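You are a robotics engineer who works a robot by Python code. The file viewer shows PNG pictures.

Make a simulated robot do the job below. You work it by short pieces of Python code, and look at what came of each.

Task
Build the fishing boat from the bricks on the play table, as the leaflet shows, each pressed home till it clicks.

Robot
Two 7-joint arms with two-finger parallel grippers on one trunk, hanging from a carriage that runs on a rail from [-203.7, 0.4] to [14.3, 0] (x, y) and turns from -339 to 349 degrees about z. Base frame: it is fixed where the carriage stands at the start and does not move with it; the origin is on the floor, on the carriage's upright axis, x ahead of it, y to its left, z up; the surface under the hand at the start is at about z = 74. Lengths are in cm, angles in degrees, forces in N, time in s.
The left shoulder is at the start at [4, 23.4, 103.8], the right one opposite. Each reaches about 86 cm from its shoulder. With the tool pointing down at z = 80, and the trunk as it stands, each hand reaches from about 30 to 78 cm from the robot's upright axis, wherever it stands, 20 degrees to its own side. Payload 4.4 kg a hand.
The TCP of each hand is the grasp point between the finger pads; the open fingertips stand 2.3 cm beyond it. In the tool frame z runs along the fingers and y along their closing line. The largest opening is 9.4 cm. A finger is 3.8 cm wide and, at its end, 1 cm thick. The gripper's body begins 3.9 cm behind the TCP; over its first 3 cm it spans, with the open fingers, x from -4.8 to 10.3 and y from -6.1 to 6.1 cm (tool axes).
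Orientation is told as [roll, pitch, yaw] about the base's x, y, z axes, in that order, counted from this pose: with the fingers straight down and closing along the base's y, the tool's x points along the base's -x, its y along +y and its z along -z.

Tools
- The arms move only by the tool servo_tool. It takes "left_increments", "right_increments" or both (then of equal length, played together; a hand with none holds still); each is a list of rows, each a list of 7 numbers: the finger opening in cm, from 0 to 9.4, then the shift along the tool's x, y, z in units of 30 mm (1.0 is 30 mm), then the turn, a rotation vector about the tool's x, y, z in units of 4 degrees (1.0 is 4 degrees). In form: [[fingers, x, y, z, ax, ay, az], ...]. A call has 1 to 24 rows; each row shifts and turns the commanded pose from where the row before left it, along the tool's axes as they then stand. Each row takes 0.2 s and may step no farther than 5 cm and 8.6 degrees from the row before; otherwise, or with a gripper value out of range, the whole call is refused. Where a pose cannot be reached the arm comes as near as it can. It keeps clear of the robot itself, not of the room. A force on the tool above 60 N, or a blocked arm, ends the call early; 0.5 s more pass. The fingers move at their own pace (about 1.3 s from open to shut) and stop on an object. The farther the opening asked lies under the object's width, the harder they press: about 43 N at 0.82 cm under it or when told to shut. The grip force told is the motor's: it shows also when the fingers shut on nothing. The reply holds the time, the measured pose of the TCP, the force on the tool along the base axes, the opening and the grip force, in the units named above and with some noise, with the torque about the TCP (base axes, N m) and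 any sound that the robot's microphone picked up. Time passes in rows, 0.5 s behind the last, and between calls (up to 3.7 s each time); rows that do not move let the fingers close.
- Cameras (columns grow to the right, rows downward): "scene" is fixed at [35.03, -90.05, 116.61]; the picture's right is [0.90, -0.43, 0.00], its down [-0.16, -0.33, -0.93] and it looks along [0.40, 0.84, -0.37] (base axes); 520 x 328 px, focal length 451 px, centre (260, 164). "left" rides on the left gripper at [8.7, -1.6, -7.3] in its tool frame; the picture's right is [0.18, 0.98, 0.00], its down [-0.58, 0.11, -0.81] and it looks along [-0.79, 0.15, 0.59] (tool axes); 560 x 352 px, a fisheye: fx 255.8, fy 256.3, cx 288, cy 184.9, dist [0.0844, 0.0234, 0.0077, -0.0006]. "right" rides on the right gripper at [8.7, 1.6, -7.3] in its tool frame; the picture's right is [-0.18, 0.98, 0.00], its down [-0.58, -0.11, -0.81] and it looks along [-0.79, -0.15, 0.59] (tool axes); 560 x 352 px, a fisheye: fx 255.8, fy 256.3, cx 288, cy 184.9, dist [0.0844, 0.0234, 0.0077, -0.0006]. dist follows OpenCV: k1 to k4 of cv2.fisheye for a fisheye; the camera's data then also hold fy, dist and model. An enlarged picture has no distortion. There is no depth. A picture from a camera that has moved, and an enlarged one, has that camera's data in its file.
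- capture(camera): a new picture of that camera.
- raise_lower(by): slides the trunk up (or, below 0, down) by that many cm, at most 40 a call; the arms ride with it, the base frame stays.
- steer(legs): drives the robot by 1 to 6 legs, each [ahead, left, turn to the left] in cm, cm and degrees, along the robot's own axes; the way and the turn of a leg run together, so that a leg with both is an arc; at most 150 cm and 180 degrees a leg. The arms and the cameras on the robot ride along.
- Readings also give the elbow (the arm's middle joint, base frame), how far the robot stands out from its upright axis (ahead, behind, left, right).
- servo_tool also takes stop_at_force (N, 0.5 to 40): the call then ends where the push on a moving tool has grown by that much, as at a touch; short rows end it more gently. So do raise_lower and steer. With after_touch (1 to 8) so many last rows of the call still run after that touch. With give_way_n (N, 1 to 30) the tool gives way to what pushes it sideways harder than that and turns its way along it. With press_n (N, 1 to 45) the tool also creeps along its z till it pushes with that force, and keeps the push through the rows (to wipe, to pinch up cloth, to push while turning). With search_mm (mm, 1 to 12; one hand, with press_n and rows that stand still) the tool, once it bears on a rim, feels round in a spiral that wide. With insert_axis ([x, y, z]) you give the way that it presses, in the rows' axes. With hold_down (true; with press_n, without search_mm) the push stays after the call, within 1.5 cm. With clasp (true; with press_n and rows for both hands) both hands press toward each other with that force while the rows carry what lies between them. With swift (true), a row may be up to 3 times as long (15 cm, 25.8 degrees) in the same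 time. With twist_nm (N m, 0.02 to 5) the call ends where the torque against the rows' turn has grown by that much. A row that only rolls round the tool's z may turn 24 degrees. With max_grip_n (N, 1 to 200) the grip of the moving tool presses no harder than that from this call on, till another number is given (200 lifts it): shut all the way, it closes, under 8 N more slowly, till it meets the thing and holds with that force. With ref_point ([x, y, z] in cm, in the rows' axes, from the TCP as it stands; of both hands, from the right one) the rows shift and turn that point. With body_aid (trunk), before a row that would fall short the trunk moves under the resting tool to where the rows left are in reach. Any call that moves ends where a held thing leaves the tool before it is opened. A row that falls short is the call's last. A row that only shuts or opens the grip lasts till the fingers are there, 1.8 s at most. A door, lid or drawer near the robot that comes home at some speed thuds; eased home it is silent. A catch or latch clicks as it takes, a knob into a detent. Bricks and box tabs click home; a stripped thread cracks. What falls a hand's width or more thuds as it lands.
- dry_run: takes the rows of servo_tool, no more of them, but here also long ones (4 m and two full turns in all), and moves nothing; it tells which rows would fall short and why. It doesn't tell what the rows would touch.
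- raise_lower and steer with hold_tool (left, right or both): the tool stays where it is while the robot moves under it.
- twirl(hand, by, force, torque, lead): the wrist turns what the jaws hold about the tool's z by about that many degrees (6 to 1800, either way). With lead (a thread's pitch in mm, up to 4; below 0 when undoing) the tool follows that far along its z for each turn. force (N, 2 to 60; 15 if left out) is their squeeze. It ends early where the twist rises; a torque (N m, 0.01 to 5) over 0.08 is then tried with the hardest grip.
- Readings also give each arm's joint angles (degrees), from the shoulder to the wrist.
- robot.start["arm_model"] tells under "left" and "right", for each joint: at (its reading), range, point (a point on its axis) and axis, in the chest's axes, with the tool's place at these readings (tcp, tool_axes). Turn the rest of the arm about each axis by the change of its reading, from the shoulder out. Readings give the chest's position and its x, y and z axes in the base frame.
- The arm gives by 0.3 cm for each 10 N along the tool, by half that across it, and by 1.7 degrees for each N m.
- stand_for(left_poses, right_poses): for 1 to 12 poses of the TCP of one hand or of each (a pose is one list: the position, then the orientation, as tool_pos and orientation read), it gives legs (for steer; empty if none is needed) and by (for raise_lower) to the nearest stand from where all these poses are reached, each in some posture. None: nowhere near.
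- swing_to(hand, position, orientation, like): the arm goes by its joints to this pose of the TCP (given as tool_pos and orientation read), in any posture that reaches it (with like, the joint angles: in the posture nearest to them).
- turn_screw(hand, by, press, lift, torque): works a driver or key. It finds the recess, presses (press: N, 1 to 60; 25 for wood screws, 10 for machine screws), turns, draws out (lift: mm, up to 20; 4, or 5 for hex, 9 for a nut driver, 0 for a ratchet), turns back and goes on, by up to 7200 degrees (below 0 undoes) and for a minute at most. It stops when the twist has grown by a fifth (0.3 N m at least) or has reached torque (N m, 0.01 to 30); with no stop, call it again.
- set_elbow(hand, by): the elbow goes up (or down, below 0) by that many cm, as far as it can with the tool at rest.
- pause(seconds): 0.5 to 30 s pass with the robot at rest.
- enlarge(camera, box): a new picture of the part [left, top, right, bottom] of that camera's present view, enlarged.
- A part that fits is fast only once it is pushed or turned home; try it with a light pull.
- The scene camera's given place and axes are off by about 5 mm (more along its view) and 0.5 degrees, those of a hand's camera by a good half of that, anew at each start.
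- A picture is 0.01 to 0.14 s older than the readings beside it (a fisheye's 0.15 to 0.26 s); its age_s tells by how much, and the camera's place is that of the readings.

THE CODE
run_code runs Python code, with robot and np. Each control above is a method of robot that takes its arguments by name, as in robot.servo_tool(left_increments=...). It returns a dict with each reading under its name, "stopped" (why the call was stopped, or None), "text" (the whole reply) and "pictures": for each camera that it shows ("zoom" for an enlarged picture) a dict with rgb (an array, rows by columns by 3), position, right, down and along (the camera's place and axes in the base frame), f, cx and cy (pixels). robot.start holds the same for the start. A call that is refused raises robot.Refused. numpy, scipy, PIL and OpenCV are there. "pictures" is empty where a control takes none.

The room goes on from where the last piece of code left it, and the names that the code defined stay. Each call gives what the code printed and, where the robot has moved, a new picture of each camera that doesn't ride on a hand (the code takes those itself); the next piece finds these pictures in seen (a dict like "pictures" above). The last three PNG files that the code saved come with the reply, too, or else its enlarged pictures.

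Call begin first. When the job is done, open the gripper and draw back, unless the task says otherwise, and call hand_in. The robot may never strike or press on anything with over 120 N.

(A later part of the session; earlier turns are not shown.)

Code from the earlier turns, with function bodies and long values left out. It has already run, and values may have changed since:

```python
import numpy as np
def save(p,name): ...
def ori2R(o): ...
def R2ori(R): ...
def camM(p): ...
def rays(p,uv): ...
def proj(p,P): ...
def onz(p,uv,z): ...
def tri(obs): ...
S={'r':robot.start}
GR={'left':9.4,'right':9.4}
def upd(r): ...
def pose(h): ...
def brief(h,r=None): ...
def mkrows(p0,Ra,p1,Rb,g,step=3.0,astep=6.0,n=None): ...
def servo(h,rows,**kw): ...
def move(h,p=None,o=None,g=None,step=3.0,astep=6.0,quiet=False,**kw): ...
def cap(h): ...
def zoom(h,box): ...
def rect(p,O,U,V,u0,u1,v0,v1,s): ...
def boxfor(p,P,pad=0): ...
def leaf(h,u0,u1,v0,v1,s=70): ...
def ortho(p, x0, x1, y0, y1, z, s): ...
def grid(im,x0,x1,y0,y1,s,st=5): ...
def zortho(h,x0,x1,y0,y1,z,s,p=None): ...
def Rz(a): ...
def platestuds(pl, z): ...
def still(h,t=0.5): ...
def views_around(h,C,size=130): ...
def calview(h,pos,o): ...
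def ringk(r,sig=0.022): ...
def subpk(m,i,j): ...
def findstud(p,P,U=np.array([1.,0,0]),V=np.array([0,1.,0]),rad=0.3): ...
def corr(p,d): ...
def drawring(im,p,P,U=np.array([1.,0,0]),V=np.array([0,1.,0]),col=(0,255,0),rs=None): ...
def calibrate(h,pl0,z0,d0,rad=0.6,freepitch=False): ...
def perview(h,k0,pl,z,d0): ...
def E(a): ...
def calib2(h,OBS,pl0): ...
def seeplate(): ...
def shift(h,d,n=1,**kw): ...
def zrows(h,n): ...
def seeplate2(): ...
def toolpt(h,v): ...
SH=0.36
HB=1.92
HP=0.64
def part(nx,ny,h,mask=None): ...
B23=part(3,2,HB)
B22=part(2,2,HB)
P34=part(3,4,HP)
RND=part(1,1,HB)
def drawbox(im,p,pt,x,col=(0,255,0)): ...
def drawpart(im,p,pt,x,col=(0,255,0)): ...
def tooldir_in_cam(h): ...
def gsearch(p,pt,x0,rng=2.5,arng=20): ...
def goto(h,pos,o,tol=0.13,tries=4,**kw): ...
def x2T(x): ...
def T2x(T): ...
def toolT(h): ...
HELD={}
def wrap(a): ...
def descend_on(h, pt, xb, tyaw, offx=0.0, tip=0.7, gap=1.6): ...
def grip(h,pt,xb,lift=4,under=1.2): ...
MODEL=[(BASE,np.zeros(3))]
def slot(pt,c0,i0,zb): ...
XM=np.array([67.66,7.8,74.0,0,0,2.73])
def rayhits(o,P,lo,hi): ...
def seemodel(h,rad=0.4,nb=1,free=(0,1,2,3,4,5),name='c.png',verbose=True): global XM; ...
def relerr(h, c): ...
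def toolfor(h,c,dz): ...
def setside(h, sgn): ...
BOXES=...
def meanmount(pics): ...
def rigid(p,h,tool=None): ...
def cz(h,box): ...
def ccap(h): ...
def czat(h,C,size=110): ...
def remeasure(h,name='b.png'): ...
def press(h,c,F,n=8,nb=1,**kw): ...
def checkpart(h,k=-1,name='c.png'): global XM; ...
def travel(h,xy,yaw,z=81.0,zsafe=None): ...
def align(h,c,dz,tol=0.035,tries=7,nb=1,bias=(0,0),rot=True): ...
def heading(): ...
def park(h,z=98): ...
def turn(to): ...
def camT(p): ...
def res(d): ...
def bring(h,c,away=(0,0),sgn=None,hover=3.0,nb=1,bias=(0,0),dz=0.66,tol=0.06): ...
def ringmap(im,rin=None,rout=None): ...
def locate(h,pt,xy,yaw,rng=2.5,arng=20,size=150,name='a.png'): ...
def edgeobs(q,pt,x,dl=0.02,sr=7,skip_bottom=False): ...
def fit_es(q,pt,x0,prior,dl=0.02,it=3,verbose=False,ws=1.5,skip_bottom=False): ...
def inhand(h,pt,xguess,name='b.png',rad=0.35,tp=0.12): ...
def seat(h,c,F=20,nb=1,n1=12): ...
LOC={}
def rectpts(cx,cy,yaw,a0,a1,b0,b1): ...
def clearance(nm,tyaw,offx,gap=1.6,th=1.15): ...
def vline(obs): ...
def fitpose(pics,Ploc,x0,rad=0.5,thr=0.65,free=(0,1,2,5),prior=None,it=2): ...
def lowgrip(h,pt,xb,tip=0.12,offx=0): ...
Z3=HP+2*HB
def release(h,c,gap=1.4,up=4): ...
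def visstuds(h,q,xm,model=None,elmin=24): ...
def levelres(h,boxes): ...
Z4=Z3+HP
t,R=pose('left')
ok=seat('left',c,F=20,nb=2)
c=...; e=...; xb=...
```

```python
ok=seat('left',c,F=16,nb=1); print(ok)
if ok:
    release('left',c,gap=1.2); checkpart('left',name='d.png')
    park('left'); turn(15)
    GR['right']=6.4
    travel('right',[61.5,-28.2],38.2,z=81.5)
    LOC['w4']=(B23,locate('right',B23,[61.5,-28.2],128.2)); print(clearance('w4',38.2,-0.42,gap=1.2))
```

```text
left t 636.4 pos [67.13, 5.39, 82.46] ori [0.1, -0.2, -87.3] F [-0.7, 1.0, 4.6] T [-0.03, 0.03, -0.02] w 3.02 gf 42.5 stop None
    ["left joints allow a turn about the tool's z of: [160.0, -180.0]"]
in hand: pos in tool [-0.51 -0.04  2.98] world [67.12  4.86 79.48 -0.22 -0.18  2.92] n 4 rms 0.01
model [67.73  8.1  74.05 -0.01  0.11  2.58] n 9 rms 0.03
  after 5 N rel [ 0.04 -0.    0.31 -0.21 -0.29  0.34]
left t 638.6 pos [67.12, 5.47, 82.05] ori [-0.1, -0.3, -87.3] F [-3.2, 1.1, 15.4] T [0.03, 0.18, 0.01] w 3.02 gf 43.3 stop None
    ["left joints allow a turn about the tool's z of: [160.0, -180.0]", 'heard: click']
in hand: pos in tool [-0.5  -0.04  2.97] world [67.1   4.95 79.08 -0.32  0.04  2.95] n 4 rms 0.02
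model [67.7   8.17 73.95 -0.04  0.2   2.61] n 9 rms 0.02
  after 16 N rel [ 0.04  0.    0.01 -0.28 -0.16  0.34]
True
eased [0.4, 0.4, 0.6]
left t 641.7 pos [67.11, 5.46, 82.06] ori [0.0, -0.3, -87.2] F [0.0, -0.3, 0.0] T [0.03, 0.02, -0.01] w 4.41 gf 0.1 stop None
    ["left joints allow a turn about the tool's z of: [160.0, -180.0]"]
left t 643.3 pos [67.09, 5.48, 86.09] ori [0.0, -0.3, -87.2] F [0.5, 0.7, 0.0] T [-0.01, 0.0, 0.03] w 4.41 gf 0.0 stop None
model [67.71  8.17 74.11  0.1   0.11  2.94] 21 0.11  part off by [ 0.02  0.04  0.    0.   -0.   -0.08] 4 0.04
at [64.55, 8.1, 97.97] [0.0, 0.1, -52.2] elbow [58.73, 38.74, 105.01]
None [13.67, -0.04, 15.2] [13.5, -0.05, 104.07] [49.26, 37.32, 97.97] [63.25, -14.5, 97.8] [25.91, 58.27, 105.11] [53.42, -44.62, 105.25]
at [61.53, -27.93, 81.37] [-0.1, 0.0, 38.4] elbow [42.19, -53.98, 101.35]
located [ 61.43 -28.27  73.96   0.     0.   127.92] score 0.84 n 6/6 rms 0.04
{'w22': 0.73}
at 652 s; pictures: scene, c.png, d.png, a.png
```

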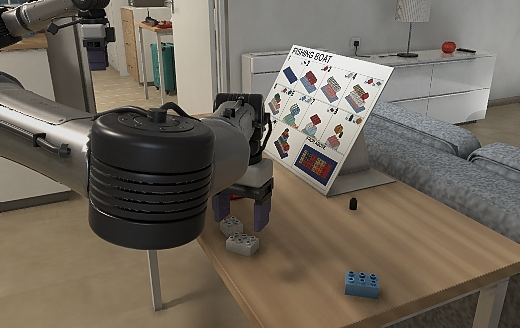

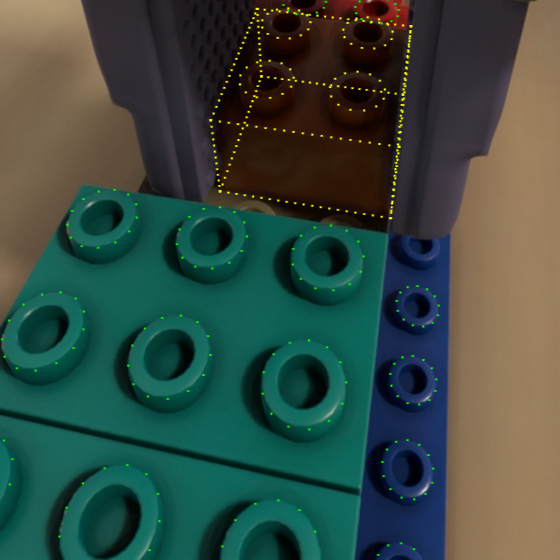

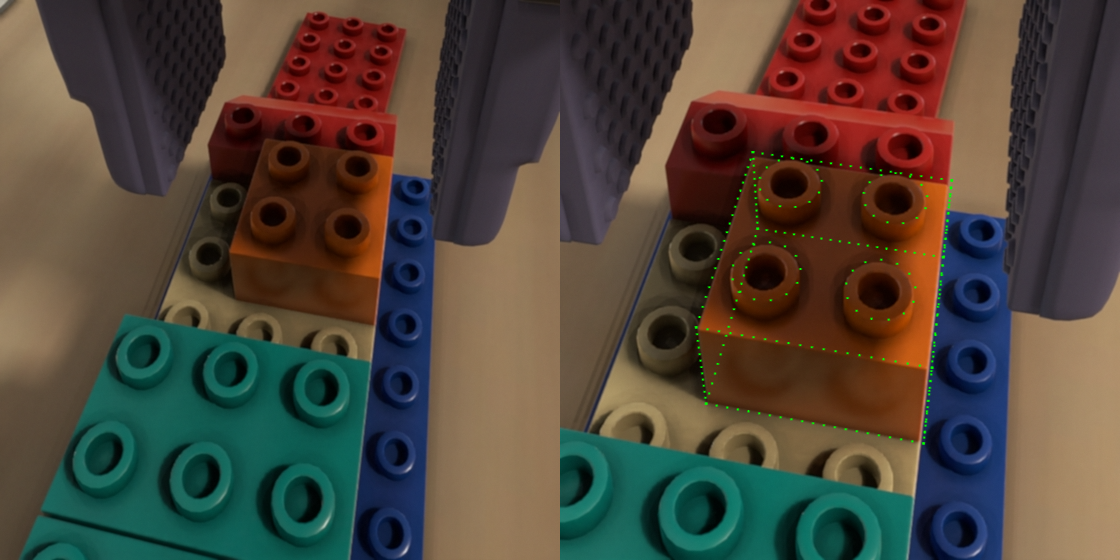

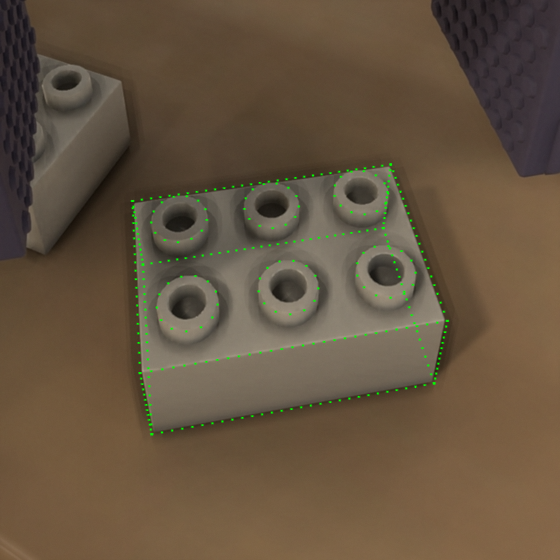

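```python
xb=descend_on('right',B23,LOC['w4'][1],38,offx=-0.42,gap=1.3)
x=grip('right',B23,xb); LOC.pop('w4')
Z5=Z4+HB
c=slot(B23,2,1,Z5)
e=bring('right',c,hover=2.0,bias=(0.0,0.04),nb=1)
if np.hypot(e[0],e[1]-0.04)<0.08:
    ok=seat('right',c,F=20,nb=1); print(ok)
    if ok: release('right',c); checkpart('right',name='d.png')
```

```text
located [ 61.5  -28.21  73.93   0.     0.   127.59] score 0.65 n 6/6 rms 0.05
located [ 61.59 -28.28  74.07   0.     0.   127.51] score 0.57 n 6/6 rms 0.04
  err in tool [ 0.07 -0.03  0.12] yaw -0.1
right t 656.7 pos [61.29, -28.47, 77.13] ori [0.0, 0.0, 37.6] F [-0.4, 0.4, 0.2] T [0.0, -0.03, 0.0] w 4.63 gf 43.2 stop None
    ["right joints allow a turn about the tool's z of: [150.0, -190.0]"]
right t 658.2 pos [61.22, -28.58, 80.95] ori [0.0, 0.0, 37.6] F [-0.4, -0.4, -0.5] T [0.03, 0.02, -0.01] w 4.63 gf 42.6 stop None
in hand: pos in tool [-0.44  0.03  3.14] world [ 61.55 -28.29  77.81  -0.16   0.02 127.71] n 6 rms 0.04
hover [67.54 12.51 86.3 ] [ 0.12  0.06 92.83]
at [67.47, 12.52, 86.35] [0.2, 0.1, 92.7] elbow [60.92, -19.47, 100.12]
in hand: pos in tool [-0.4   0.05  3.11] world [67.39 12.91 83.24  0.04  0.35  3.07] n 6 rms 0.04
  rel [-0.16  0.01  2.05  0.01  0.26  0.28]
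  rel [0.02 0.03 2.06 0.05 0.24 0.16]
  rel [ 0.02  0.05  2.02 -0.01  0.29  0.25]
  rel [-0.11  0.01  0.68  0.13  0.19  0.27]
  rel [-0.02 -0.02  0.67  0.01  0.22  0.19]
  rel [ 0.02  0.06  0.52 -0.48  0.47  0.41]
right t 671.0 pos [67.73, 12.57, 84.62] ori [0.1, 0.1, 92.7] F [-1.1, 0.1, 5.4] T [-0.04, -0.02, 0.03] w 4.63 gf 42.9 stop None
    ["right joints allow a turn about the tool's z of: [190.0, -160.0]"]
in hand: pos in tool [-0.4   0.05  3.1 ] world [67.66 12.96 81.51  0.03  0.31  3.1 ] n 6 rms 0.03
model [67.81  8.08 74.08  0.41 -0.09  2.65] n 9 rms 0.05
  after 5 N rel [ 0.08  0.14  0.36 -0.38  0.41  0.45]
NOT ENGAGED
False
at 671 s; pictures: scene, a.png, b.png, c.png
```

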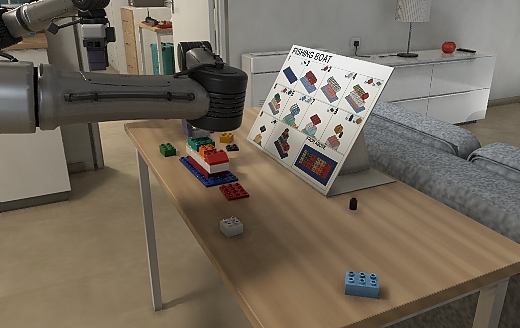

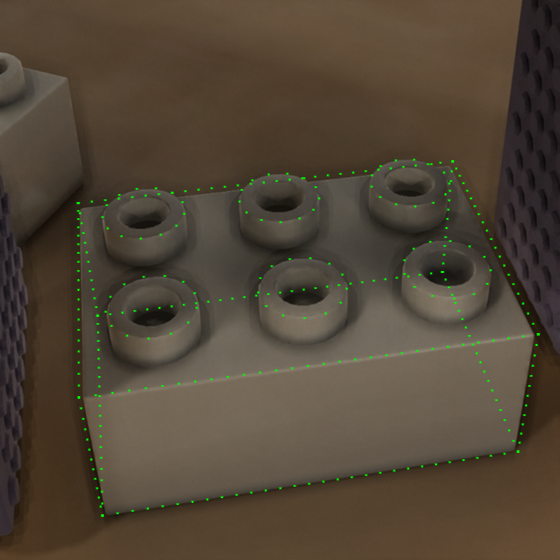

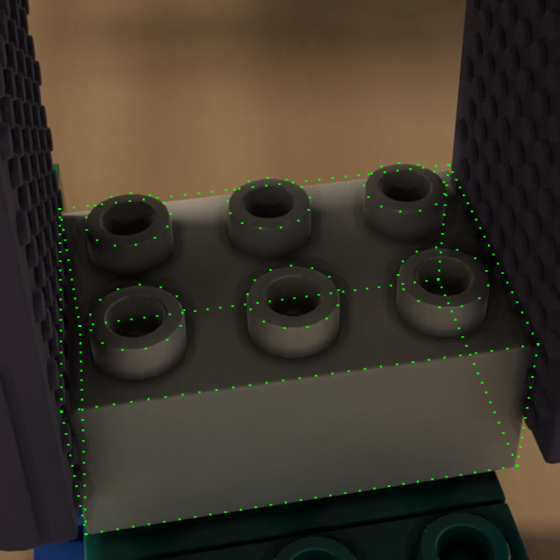

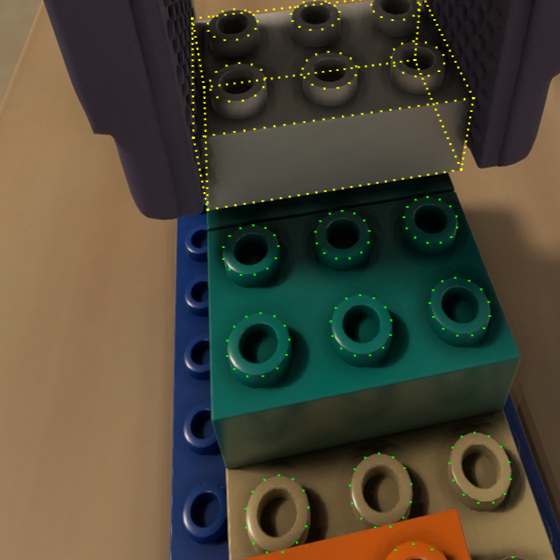

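```python
def relift(h):
    r=servo(h,zrows(h,3),press_n=1); shift(h,(0,0,0.35)); still(h); brief(h)
relift('right')
e=align('right',c,0.6,tol=0.045,bias=(0,0.03),rot=False)
ok=seat('right',c,F=20,nb=1); print(ok)
if ok: release('right',c); checkpart('right',name='d.png')
```

```text
right t 672.9 pos [67.76, 12.69, 84.83] ori [0.2, 0.1, 92.6] F [-1.1, -0.5, -0.2] T [0.0, -0.02, 0.02] w 4.63 gf 42.9 stop None
  rel [-0.    0.06  0.63 -0.41  0.53  0.51]
right t 675.5 pos [67.62, 12.57, 84.48] ori [0.2, 0.1, 92.6] F [-1.5, -0.8, 3.9] T [-0.02, 0.02, 0.0] w 4.63 gf 43.0 stop None
    ["right joints allow a turn about the tool's z of: [190.0, -160.0]"]
in hand: pos in tool [-0.4   0.05  3.1 ] world [67.54 12.96 81.38  0.02  0.46  3.05] n 6 rms 0.03
model [67.75  8.1  74.04 -0.02  0.11  2.68] n 8 rms 0.07
  after 5 N rel [0.   0.06 0.3  0.04 0.35 0.36]
right t 677.7 pos [67.68, 12.56, 84.19] ori [0.3, -0.1, 92.7] F [-3.6, -2.5, 19.3] T [-0.03, 0.15, -0.07] w 4.63 gf 43.4 stop None
    ["right joints allow a turn about the tool's z of: [190.0, -160.0]", 'heard: click']
in hand: pos in tool [-0.39  0.05  3.1 ] world [67.59 12.95 81.09  0.21  0.58  3.11] n 6 rms 0.03
model [67.84  8.15 74.06  0.28 -0.19  2.5 ] n 7 rms 0.04
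  after 20 N rel [-0.01  0.04 -0.03 -0.07  0.77  0.6 ]
True
eased [-0.2, -0.4, 2.3]
right t 680.9 pos [67.69, 12.56, 84.15] ori [0.0, 0.1, 92.7] F [-0.3, -0.5, -0.2] T [-0.01, -0.01, -0.01] w 6.24 gf 0.0 stop None
    ["right joints allow a turn about the tool's z of: [190.0, -160.0]"]
right t 682.4 pos [67.62, 12.47, 87.95] ori [0.0, 0.1, 92.7] F [0.2, -1.3, -0.1] T [0.0, -0.02, 0.01] w 6.24 gf 0.1 stop None
model [67.73  7.98 73.99 -0.18 -0.18  2.57] 9 0.05  part off by [ 0.01  0.08 -0.06  0.   -0.    0.42] 6 0.04
at 682 s; pictures: scene, b.png, c.png, d.png
```

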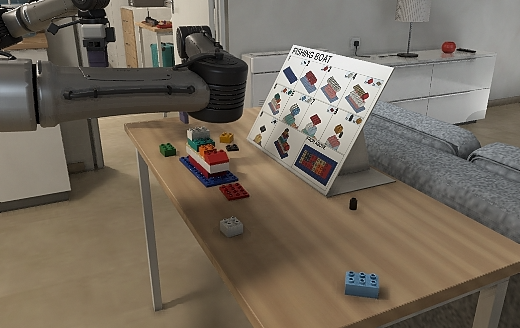

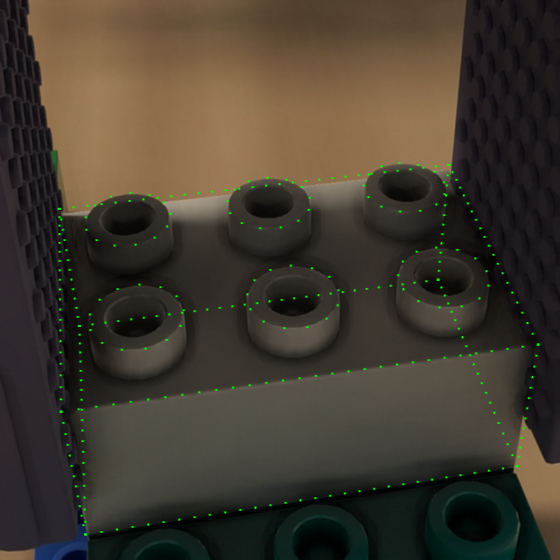

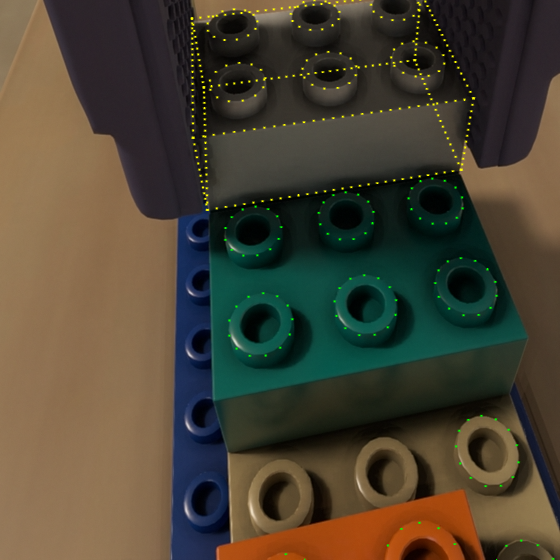

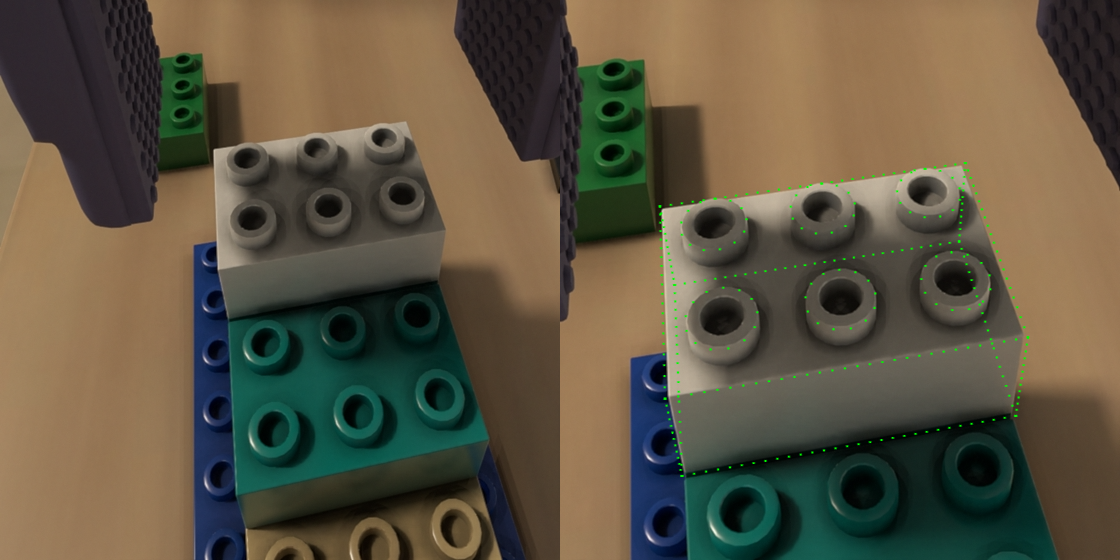

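```python
travel('right',[73.7,-46.4],54.5,z=81.5)
xb=locate('right',B23,[73.7,-46.6],144.5)
xb=descend_on('right',B23,xb,54.5,offx=-0.42)
x=grip('right',B23,xb)
c=slot(B23,4,1,Z5)
e=bring('right',c,away=(0,-1),bias=(0.0,0.02),nb=2,dz=0.6,tol=0.05)
```

```text
at [73.78, -46.41, 81.29] [0.0, 0.1, 54.3] elbow [42.16, -53.99, 101.33]
located [ 73.   -46.32  74.03   0.     0.   142.67] score 0.87 n 6/6 rms 0.03
located [ 73.02 -46.21  74.     0.     0.   142.62] score 0.77 n 6/6 rms 0.03
located [ 72.87 -46.24  74.     0.     0.   142.64] score 0.69 n 6/6 rms 0.02
  err in tool [0.08 0.01 0.01] yaw 0.0
right t 694.6 pos [72.68, -46.52, 76.95] ori [0.0, 0.3, 52.6] F [-0.1, -0.1, 1.0] T [0.02, 0.03, 0.02] w 4.64 gf 43.3 stop None
    ["right joints allow a turn about the tool's z of: [200.0, -140.0]"]
right t 696.1 pos [72.61, -46.67, 81.09] ori [0.0, 0.3, 52.6] F [0.2, 0.2, -0.4] T [0.01, -0.01, -0.06] w 4.64 gf 43.2 stop None
in hand: pos in tool [-0.39  0.04  2.99] world [ 72.8  -46.35  78.1   -0.04  -0.04 142.84] n 6 rms 0.02
hover [67.67  9.04 87.01] [-0.22  0.52 92.32]
at [67.75, 9.12, 86.73] [-0.2, 0.1, 92.4] elbow [60.72, -22.54, 98.64]
in hand: pos in tool [-0.33  0.05  2.94] world [67.69  9.44 83.79  0.17 -0.1   2.73] n 6 rms 0.03
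  rel [-0.16 -0.25  2.75  0.38 -0.18  0.09]
  rel [ 0.04 -0.22  2.99  0.37 -0.17  0.11]
  rel [ 0.04 -0.21  2.99  0.37 -0.16  0.1 ]
  rel [-0.01 -0.29  0.52  0.41 -0.12  0.06]
  rel [-0.01 -0.3   0.52  0.4  -0.12  0.06]
  rel [0.03 0.02 0.64 0.26 0.2  0.14]
at 707 s; pictures: scene, a.png, b.png, c.png
```

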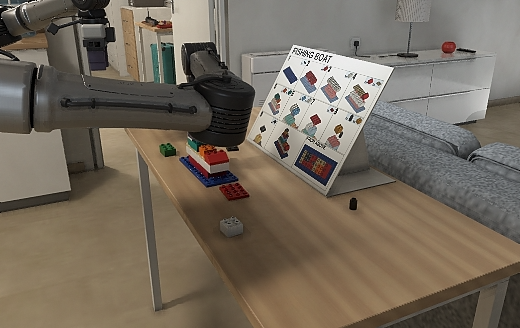

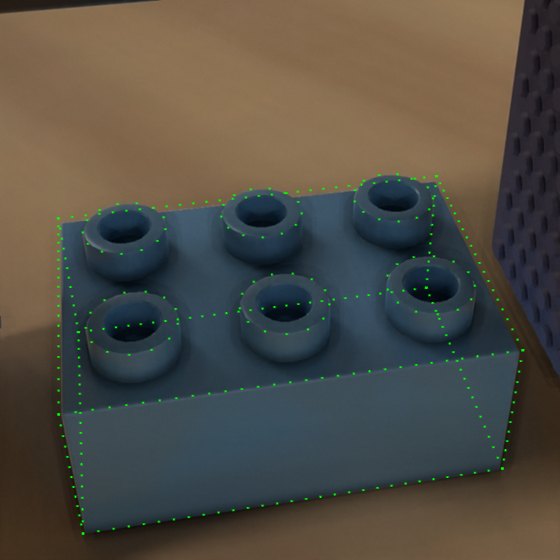

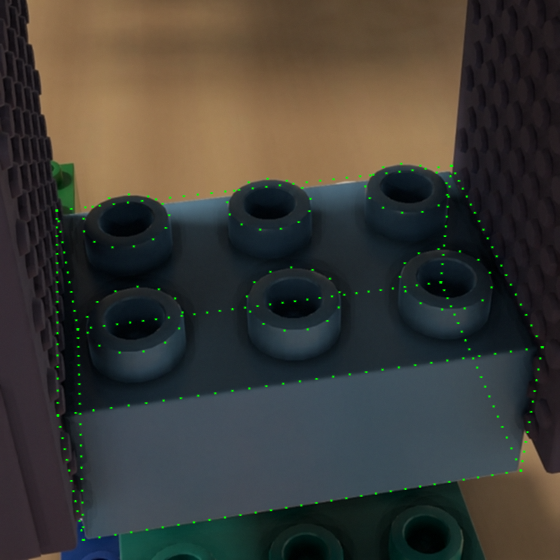

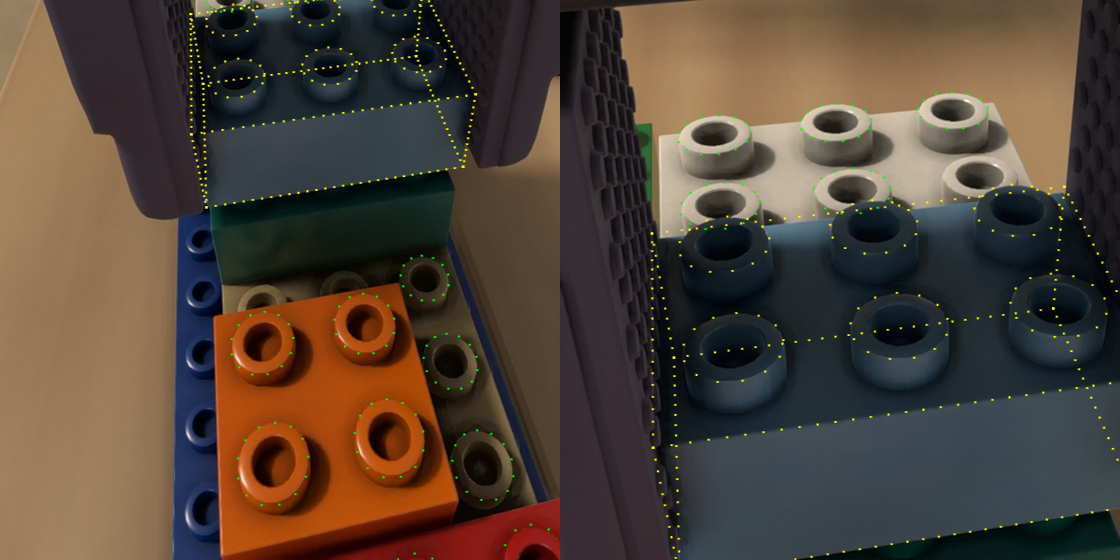

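```python
ok=seat('right',c,F=20,nb=2); print(ok)
if ok:
    release('right',c); checkpart('right',name='d.png')
    travel('right',[69,-7.3],87.5,z=83)
    xb=locate('right',P34,[69,-7],-2.5,size=160)
    save(np.rot90(cap('right')['rgb'],2),'b.png')
```

```text
right t 709.8 pos [67.95, 9.39, 84.25] ori [-0.2, 0.1, 92.4] F [-0.6, -1.9, 4.8] T [-0.01, 0.04, -0.02] w 4.64 gf 43.5 stop None
    ["right joints allow a turn about the tool's z of: [190.0, -160.0]"]
in hand: pos in tool [-0.34  0.05  2.95] world [67.89  9.72 81.3   0.1  -0.05  2.82] n 6 rms 0.03
model [67.99  8.06 74.   -0.2  -0.2   2.57] n 13 rms 0.08
  after 5 N rel [0.   0.03 0.27 0.31 0.15 0.26]
right t 712.0 pos [67.89, 9.52, 84.04] ori [-0.1, 0.0, 92.4] F [-4.2, -3.7, 20.1] T [-0.1, 0.2, -0.05] w 4.64 gf 43.3 stop None
    ["right joints allow a turn about the tool's z of: [190.0, -160.0]", 'heard: click']
in hand: pos in tool [-0.33  0.06  2.94] world [67.83  9.85 81.1   0.18  0.1   2.81] n 6 rms 0.03
model [67.89  8.19 74.12 -0.24 -0.    2.62] n 13 rms 0.06
  after 20 N rel [ 0.01  0.03 -0.05  0.42  0.1   0.18]
True
eased [0.1, 0.2, 2.3]
right t 715.1 pos [67.81, 9.52, 83.96] ori [-0.1, 0.0, 92.4] F [0.4, -0.4, 0.5] T [0.01, -0.02, -0.01] w 6.23 gf 0.0 stop None
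    ["right joints allow a turn about the tool's z of: [190.0, -160.0]"]
right t 716.7 pos [67.77, 9.42, 87.85] ori [-0.1, 0.0, 92.4] F [-0.2, -0.7, -0.6] T [0.02, -0.02, -0.03] w 6.23 gf 0.2 stop None
model [67.86  8.15 74.02 -0.25  0.06  2.6 ] 19 0.06  part off by [ 0.01  0.   -0.05 -0.   -0.    0.25] 6 0.06
at [69.16, -7.3, 83.25] [-0.2, 0.1, 87.5] elbow [57.05, -37.5, 96.12]
located [68.73 -6.9  74.16  0.    0.   -2.07] score 0.82 n 12/12 rms 0.02
at 721 s; pictures: scene, d.png, a.png, b.png
```

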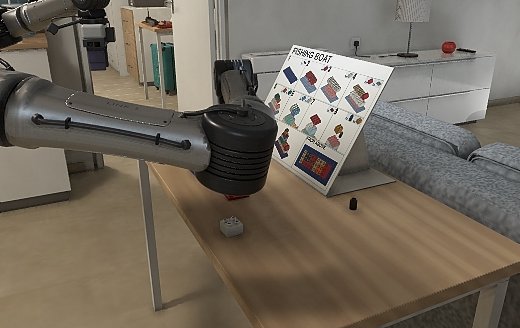

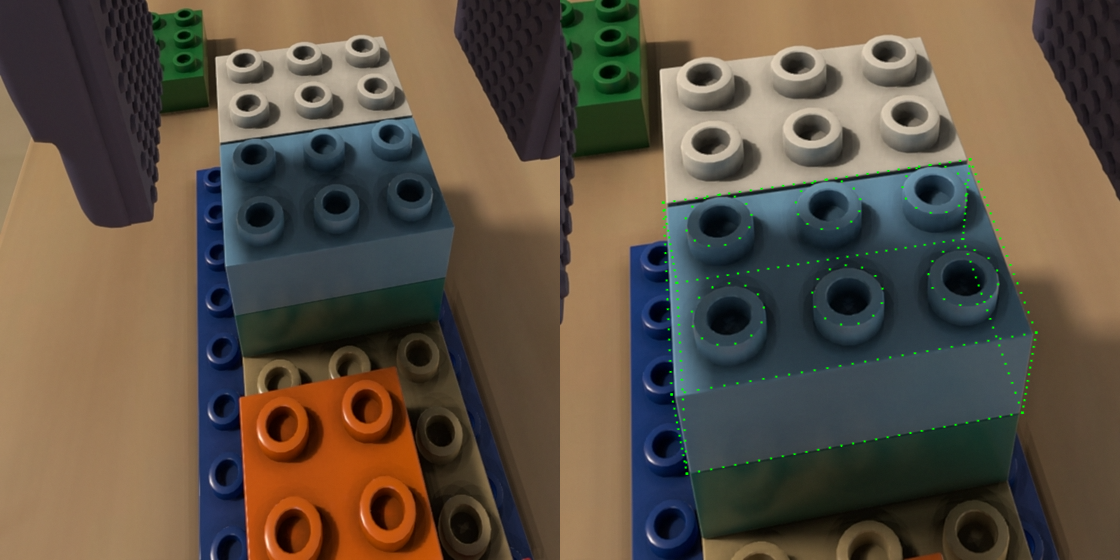

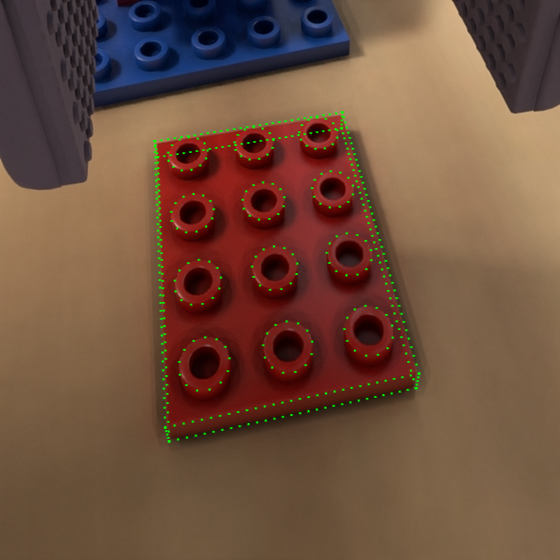

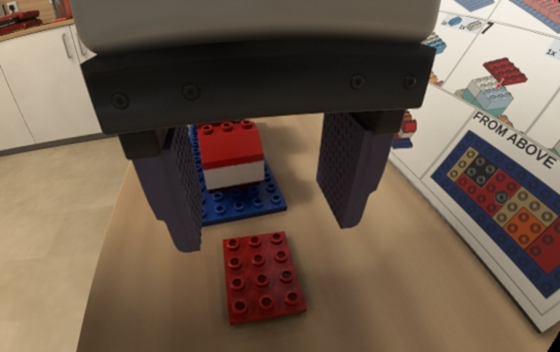

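```python
r=upd(robot.set_elbow(hand='right',by=6)); print(r['right_elbow']); still('right')
xb=descend_on('right',P34,xb,88,offx=0,tip=0.45)
xb=lowgrip('right',P34,xb)
x=grip('right',P34,xb)
Z6=Z5+HB
c=slot(P34,2,1,Z6)
e=bring('right',c,hover=2.0,bias=(0.0,0.02),nb=3,dz=0.6,tol=0.05)
```

```text
[57.45, -37.56, 101.46]
located [68.76 -6.95 73.99  0.    0.   -2.27] score 0.80 n 12/12 rms 0.03
located [68.75 -6.93 74.02  0.    0.   -2.27] score 0.81 n 12/12 rms 0.04
  err in tool [0.05 0.02 0.11] yaw -0.1
located [68.76 -6.93 74.02  0.    0.   -2.27] score 0.80 n 12/12 rms 0.04
  part in tool [0.04 0.02 2.8 ] [-0.1, -0.1, -0.5]
located [68.69 -6.86 74.07  0.    0.   -2.27] score 0.80 n 12/12 rms 0.04
  part in tool [-0.08 -0.02  2.46] [0.0, 0.3, -0.7]
right t 727.6 pos [68.66, -6.92, 76.53] ori [0.0, 0.3, 87.8] F [0.3, -1.3, 1.0] T [0.01, 0.07, -0.01] w 4.66 gf 42.8 stop None
    ["right joints allow a turn about the tool's z of: [180.0, -160.0]"]
right t 729.1 pos [68.74, -6.98, 80.33] ori [0.0, 0.3, 87.8] F [0.1, 0.4, 0.6] T [0.03, -0.02, -0.01] w 4.66 gf 43.0 stop None
in hand: pos in tool [-0.07  0.04  2.46] world [68.7  -6.92 77.87  0.01  0.13 -1.78] n 12 rms 0.02
hover [67.77 11.35 87.43] [-0.07  0.56 92.18]
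at [67.83, 11.4, 87.47] [0.0, -0.1, 92.2] elbow [61.31, -20.65, 103.23]
in hand: pos in tool [-0.06  0.05  2.45] world [67.78 11.46 85.02  0.37  0.23  2.66] n 12 rms 0.05
BAD FIT [67.92  8.18 74.02 -0.   -0.    2.58] 3 0.016859167237169993
Traceback (most recent call last):
  File "code77", line 8, in <module>
    e=bring('right',c,hover=2.0,bias=(0.0,0.02),nb=3,dz=0.6,tol=0.05)
  File "code39", line 12, in bring
    align(h,c,hover,tol=0.12,tries=3,nb=nb,bias=aw)
    ~~~~~^^^^^^^^^^^^^^^^^^^^^^^^^^^^^^^^^^^^^^^^^^
  File "code34", line 4, in align
    seemodel(h,verbose=False,nb=nb); e=relerr(h,c); print('  rel',e)
    ~~~~~~~~^^^^^^^^^^^^^^^^^^^^^^^
  File "code25", line 50, in seemodel
    if not ok: raise RuntimeError('model fit')
               ^^^^^^^^^^^^^^^^^^^^^^^^^^^^^^^
RuntimeError: model fit
at 734 s; pictures: scene, a.png, b.png, c.png
```

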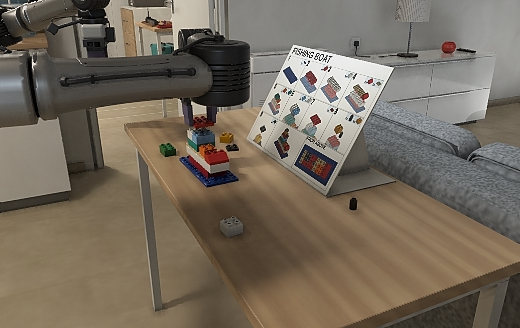

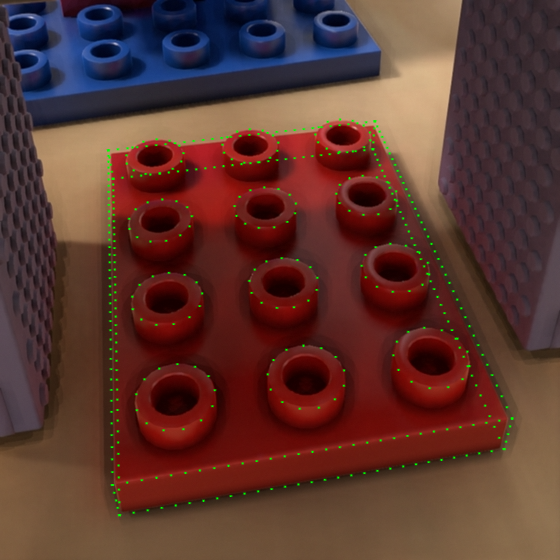

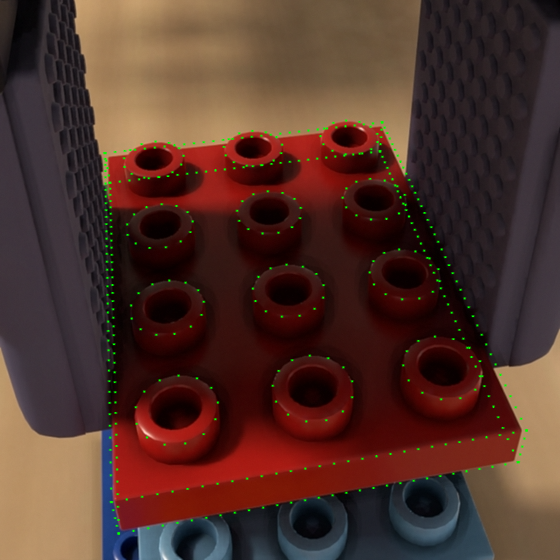

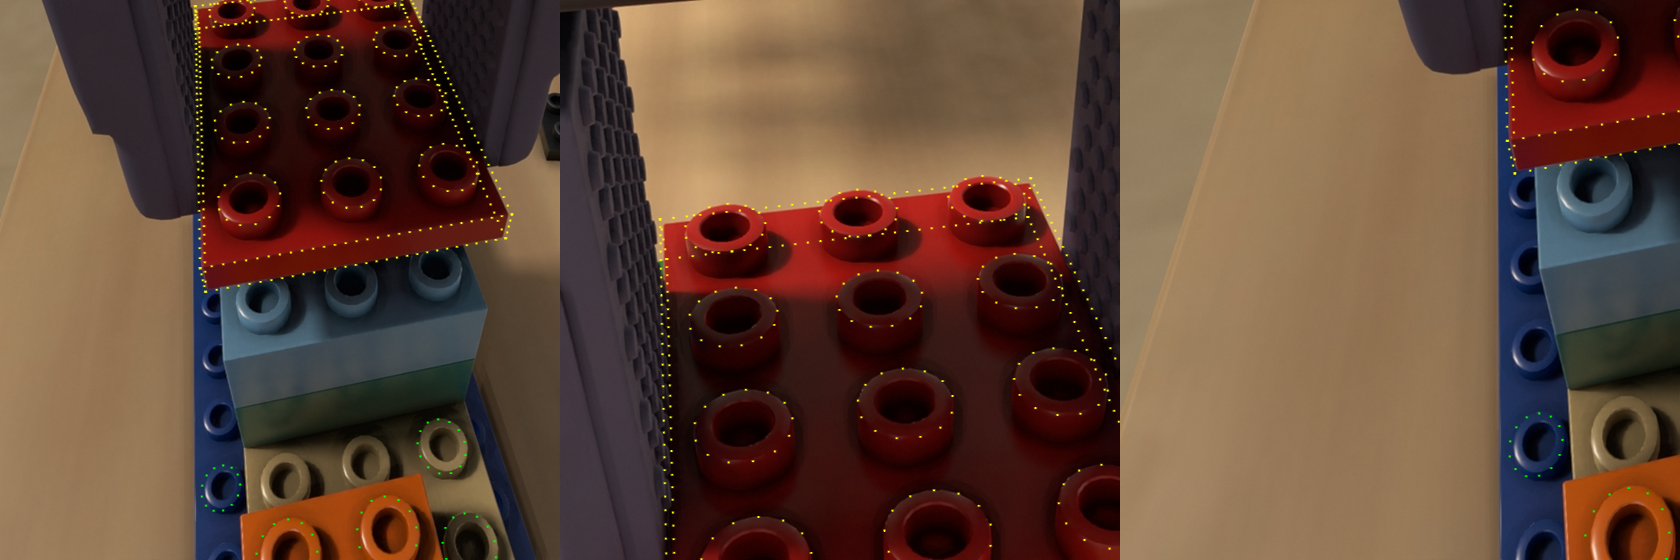

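```python
VM={'m':0.42}
def visstuds(h,q,xm,model=None,elmin=24):
    model=model or MODEL
    TM=x2T(xm); Ti=np.linalg.inv(TM); o=(Ti@np.r_[q['position'],1])[:3]
    P=np.vstack([pt['st']+c for pt,c in model]); ok=np.ones(len(P),bool)
    m=VM['m']
    for dv in np.array([[0,0,0.02],[m,0,.02],[-m,0,.02],[0,m,.02],[0,-m,.02]]):
        Q=P+dv
        for pt,c in model:
            a=np.array([pt['nx']*.8,pt['ny']*.8,0]); 
            ok&=~rayhits(o,Q,c-a,c+a+[0,0,pt['h']])
        Tt=np.linalg.inv(toolT(h))@TM; Qt=Q@Tt[:3,:3].T+Tt[:3,3]; ot=Tt[:3,:3]@o+Tt[:3,3]
        w=S['r'][h+'_gripper_width']/2
        for lo,hi in (([-1.9,w,-4],[1.9,w+1.3,2.3]),([-1.9,-w-1.3,-4],[1.9,-w,2.3]),([-5,-7,-7],[2.2,7,-3.8])):
            ok&=~rayhits(ot,Qt,np.array(lo),np.array(hi))
        if HELD.get(h):
            pt,T=HELD[h]; Tb=np.linalg.inv(T)@Tt; a=np.array([pt['nx']*.8,pt['ny']*.8,0]); a2=a-[.33,.33,0]
            ob=Tb[:3,:3]@o+Tb[:3,3]; Qb=Q@Tb[:3,:3].T+Tb[:3,3]
            ok&=~rayhits(ob,Qb,-a,a+[0,0,pt['h']])&~rayhits(ob,Qb,-a2,a2+[0,0,pt['h']+SH])
    d=o-P; el=np.degrees(np.arcsin(d[:,2]/np.linalg.norm(d,axis=1)))
    return P[ok&(el>elmin)]
PRI={'p':[9,9,9,0.25,0.25,9],'thr':0.62}
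def seemodel(h,rad=0.4,nb=1,free=(0,1,2,3,4,5),name='c.png',verbose=True):
    global XM
    pics=[cz(h,b) for b in (BOXES[h][:nb] if np.isscalar(nb) else nb)]
    P=visstuds(h,pics[0],XM)
    x0=XM.copy(); x0[3:5]=0
    x,n,e=fitpose(pics,P,x0,rad=rad,free=free,prior=PRI['p'],thr=PRI['thr'])
    if verbose: print('model',x,'n',n,'rms %.2f'%e)
    if n<4 or e>0.2: print('BAD FIT',x,n,e); ok=False
    else: XM=x; ok=True
    if name:
        ims=[]
        for q in pics:
            im=q['rgb'].copy(); R=E(XM[3:])
            for Q in P@R.T+XM[:3]: drawring(im,q,Q)
            if HELD.get(h): drawpart(im,q,HELD[h][0],T2x(toolT(h)@HELD[h][1]),(255,255,0))
            ims.append(np.rot90(im,2))
        save(np.hstack(ims),name)
    if not ok: raise RuntimeError('model fit')
    return pics
VM['m']=0.25; PRI['p']=[9,9,9,0.05,0.05,0.05]; PRI['thr']=0.55
NB=[[235,0,375,140],[240,0,330,90],[290,0,380,90]]
seemodel('right',nb=NB); print(relerr('right',c))
e=align('right',c,0.6,tol=0.05,nb=NB,bias=(0,0.02),rot=False)
seemodel('right',nb=NB)
```

```text
model [67.92  8.18 74.04 -0.03 -0.04  2.58] n 11 rms 0.03
[0.02 0.08 2.03 0.41 0.27 0.07]
  rel [0.02 0.08 2.03 0.41 0.27 0.08]
  rel [-0.02 -0.02  0.61  0.39  0.27  0.06]
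model [67.88  8.05 74.06 -0.01 -0.04  2.6 ] n 13 rms 0.06
at 735 s; pictures: scene, c.png
```

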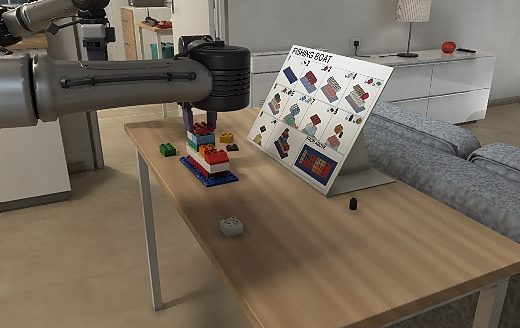

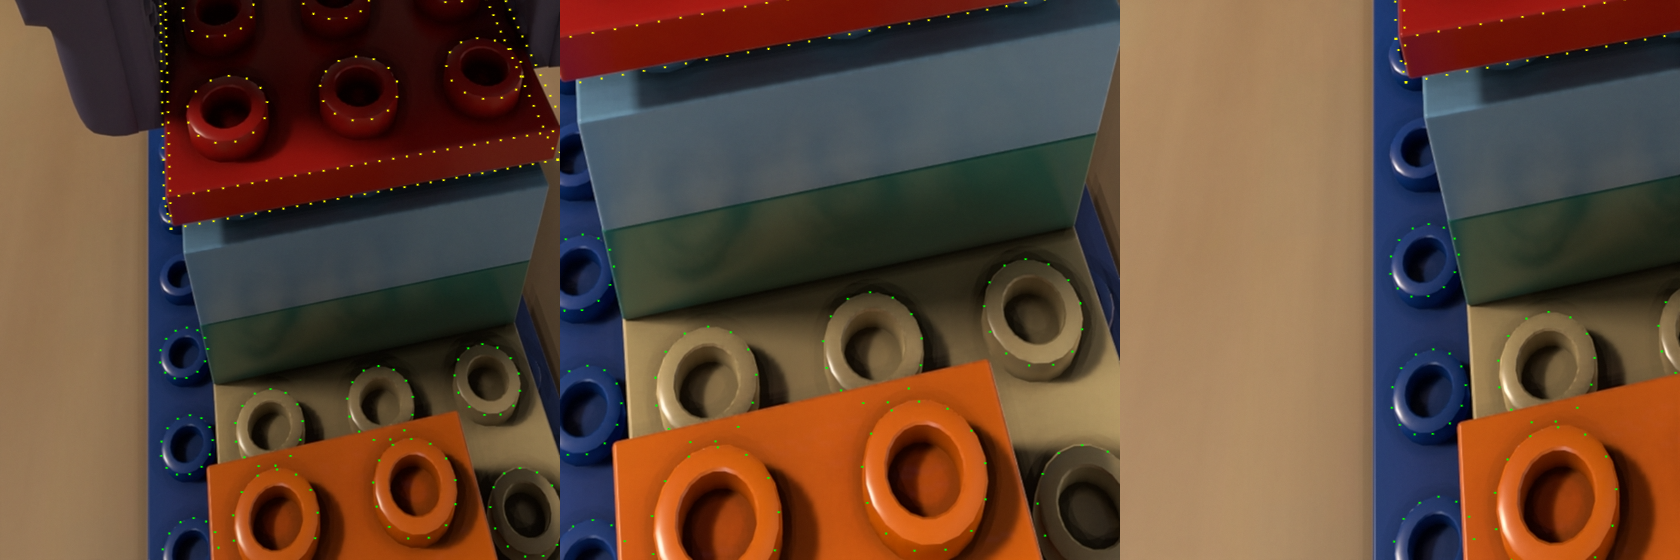

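```python
ok=seat('right',c,F=36,nb=NB); print(ok)
if ok: release('right',c); checkpart('right',name='d.png')
```

```text
right t 737.6 pos [67.71, 11.25, 85.71] ori [0.0, 0.0, 92.4] F [-1.4, -0.6, 4.1] T [0.0, 0.05, -0.02] w 4.66 gf 42.4 stop None
    ["right joints allow a turn about the tool's z of: [180.0, -160.0]"]
in hand: pos in tool [-0.05  0.05  2.45] world [67.66 11.3  83.26  0.26  0.28  2.86] n 12 rms 0.05
model [67.79  8.06 74.01 -0.13 -0.01  2.69] n 13 rms 0.05
  after 5 N rel [0.02 0.02 0.3  0.39 0.29 0.17]
right t 739.8 pos [67.91, 11.32, 85.39] ori [0.1, -0.3, 92.3] F [-8.0, -6.3, 36.3] T [-0.17, 0.23, -0.05] w 4.66 gf 42.6 stop None
    ["right joints allow a turn about the tool's z of: [180.0, -160.0]", 'heard: click']
in hand: pos in tool [-0.05  0.05  2.44] world [67.85 11.39 82.95  0.56  0.34  2.78] n 12 rms 0.05
model [67.96  8.16 74.03  0.03  0.05  2.57] n 11 rms 0.04
  after 36 N rel [ 0.03  0.03 -0.05  0.52  0.29  0.21]
True
eased [0.0, -0.1, 1.6]
right t 742.9 pos [67.66, 11.18, 85.37] ori [-0.1, -0.1, 92.0] F [-0.8, 0.5, 1.1] T [-0.01, 0.02, -0.02] w 6.17 gf 0.1 stop None
    ["right joints allow a turn about the tool's z of: [180.0, -160.0]"]
right t 744.4 pos [67.77, 11.27, 89.34] ori [-0.1, -0.1, 92.0] F [0.3, 0.2, -0.3] T [0.0, 0.03, 0.01] w 6.17 gf 0.1 stop None
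model [67.9   8.01 74.17 -0.23 -0.07  2.4 ] 5 0.03  part off by [ 0.01 -0.03  0.    0.   -0.    0.07] 12 0.06
at 744 s; pictures: scene, b.png, c.png, d.png
```

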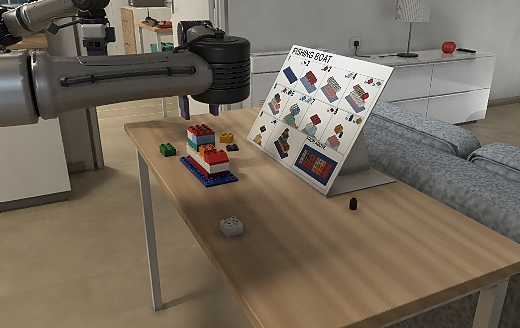

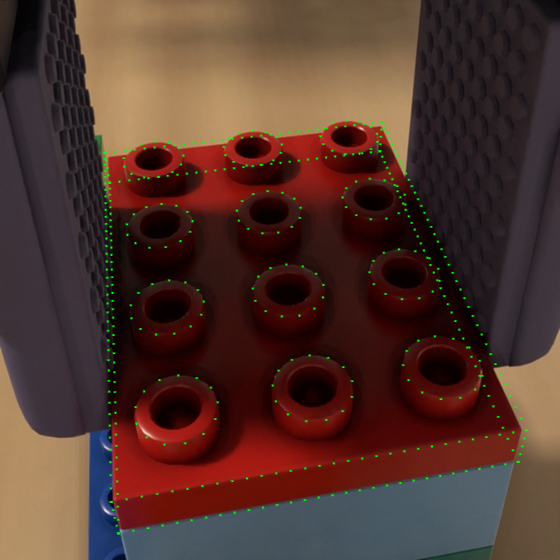

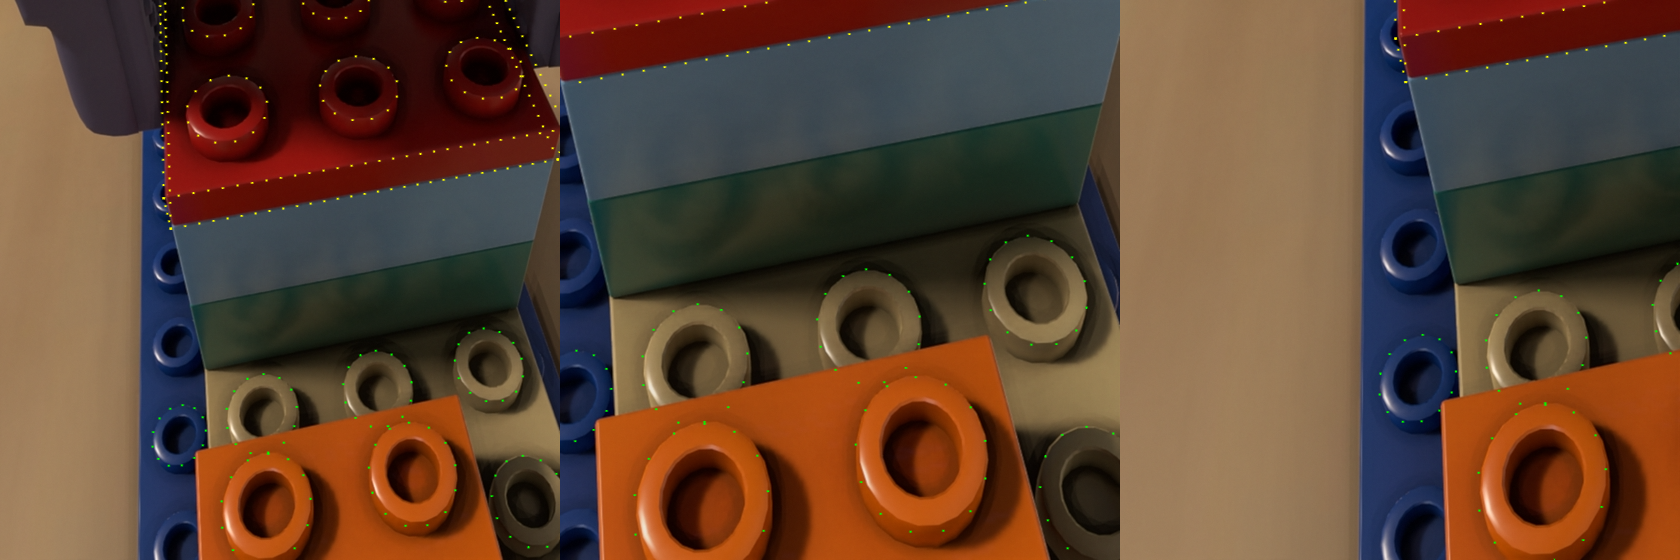

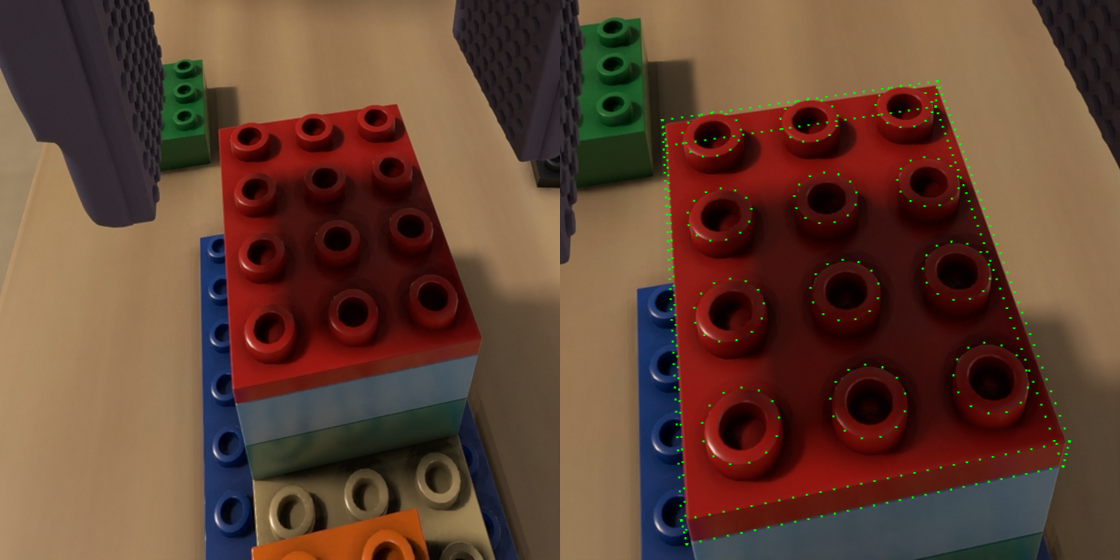

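```python
GR['right']=5.0
travel('right',[81,-27],60,z=84)
xb=locate('right',RND,[86.8,-24],0,rng=2.0,arng=0.05,size=90)
zA=cz('right',[280,40,480,240]); save(grid(ortho(zA,78,98,-30,-10,74,40),78,98,-30,-10,40,2),'c.png')
save(np.rot90(cap('right')['rgb'],2),'b.png')
```

```text
at [80.88, -26.8, 83.88] [-0.2, 0.1, 60.1] elbow [53.23, -44.64, 101.07]
located [ 87.74 -24.2   74.     0.     0.    -0.05] score 0.52 n 1/1 rms 0.00
at 750 s; pictures: scene, a.png, c.png, b.png
```

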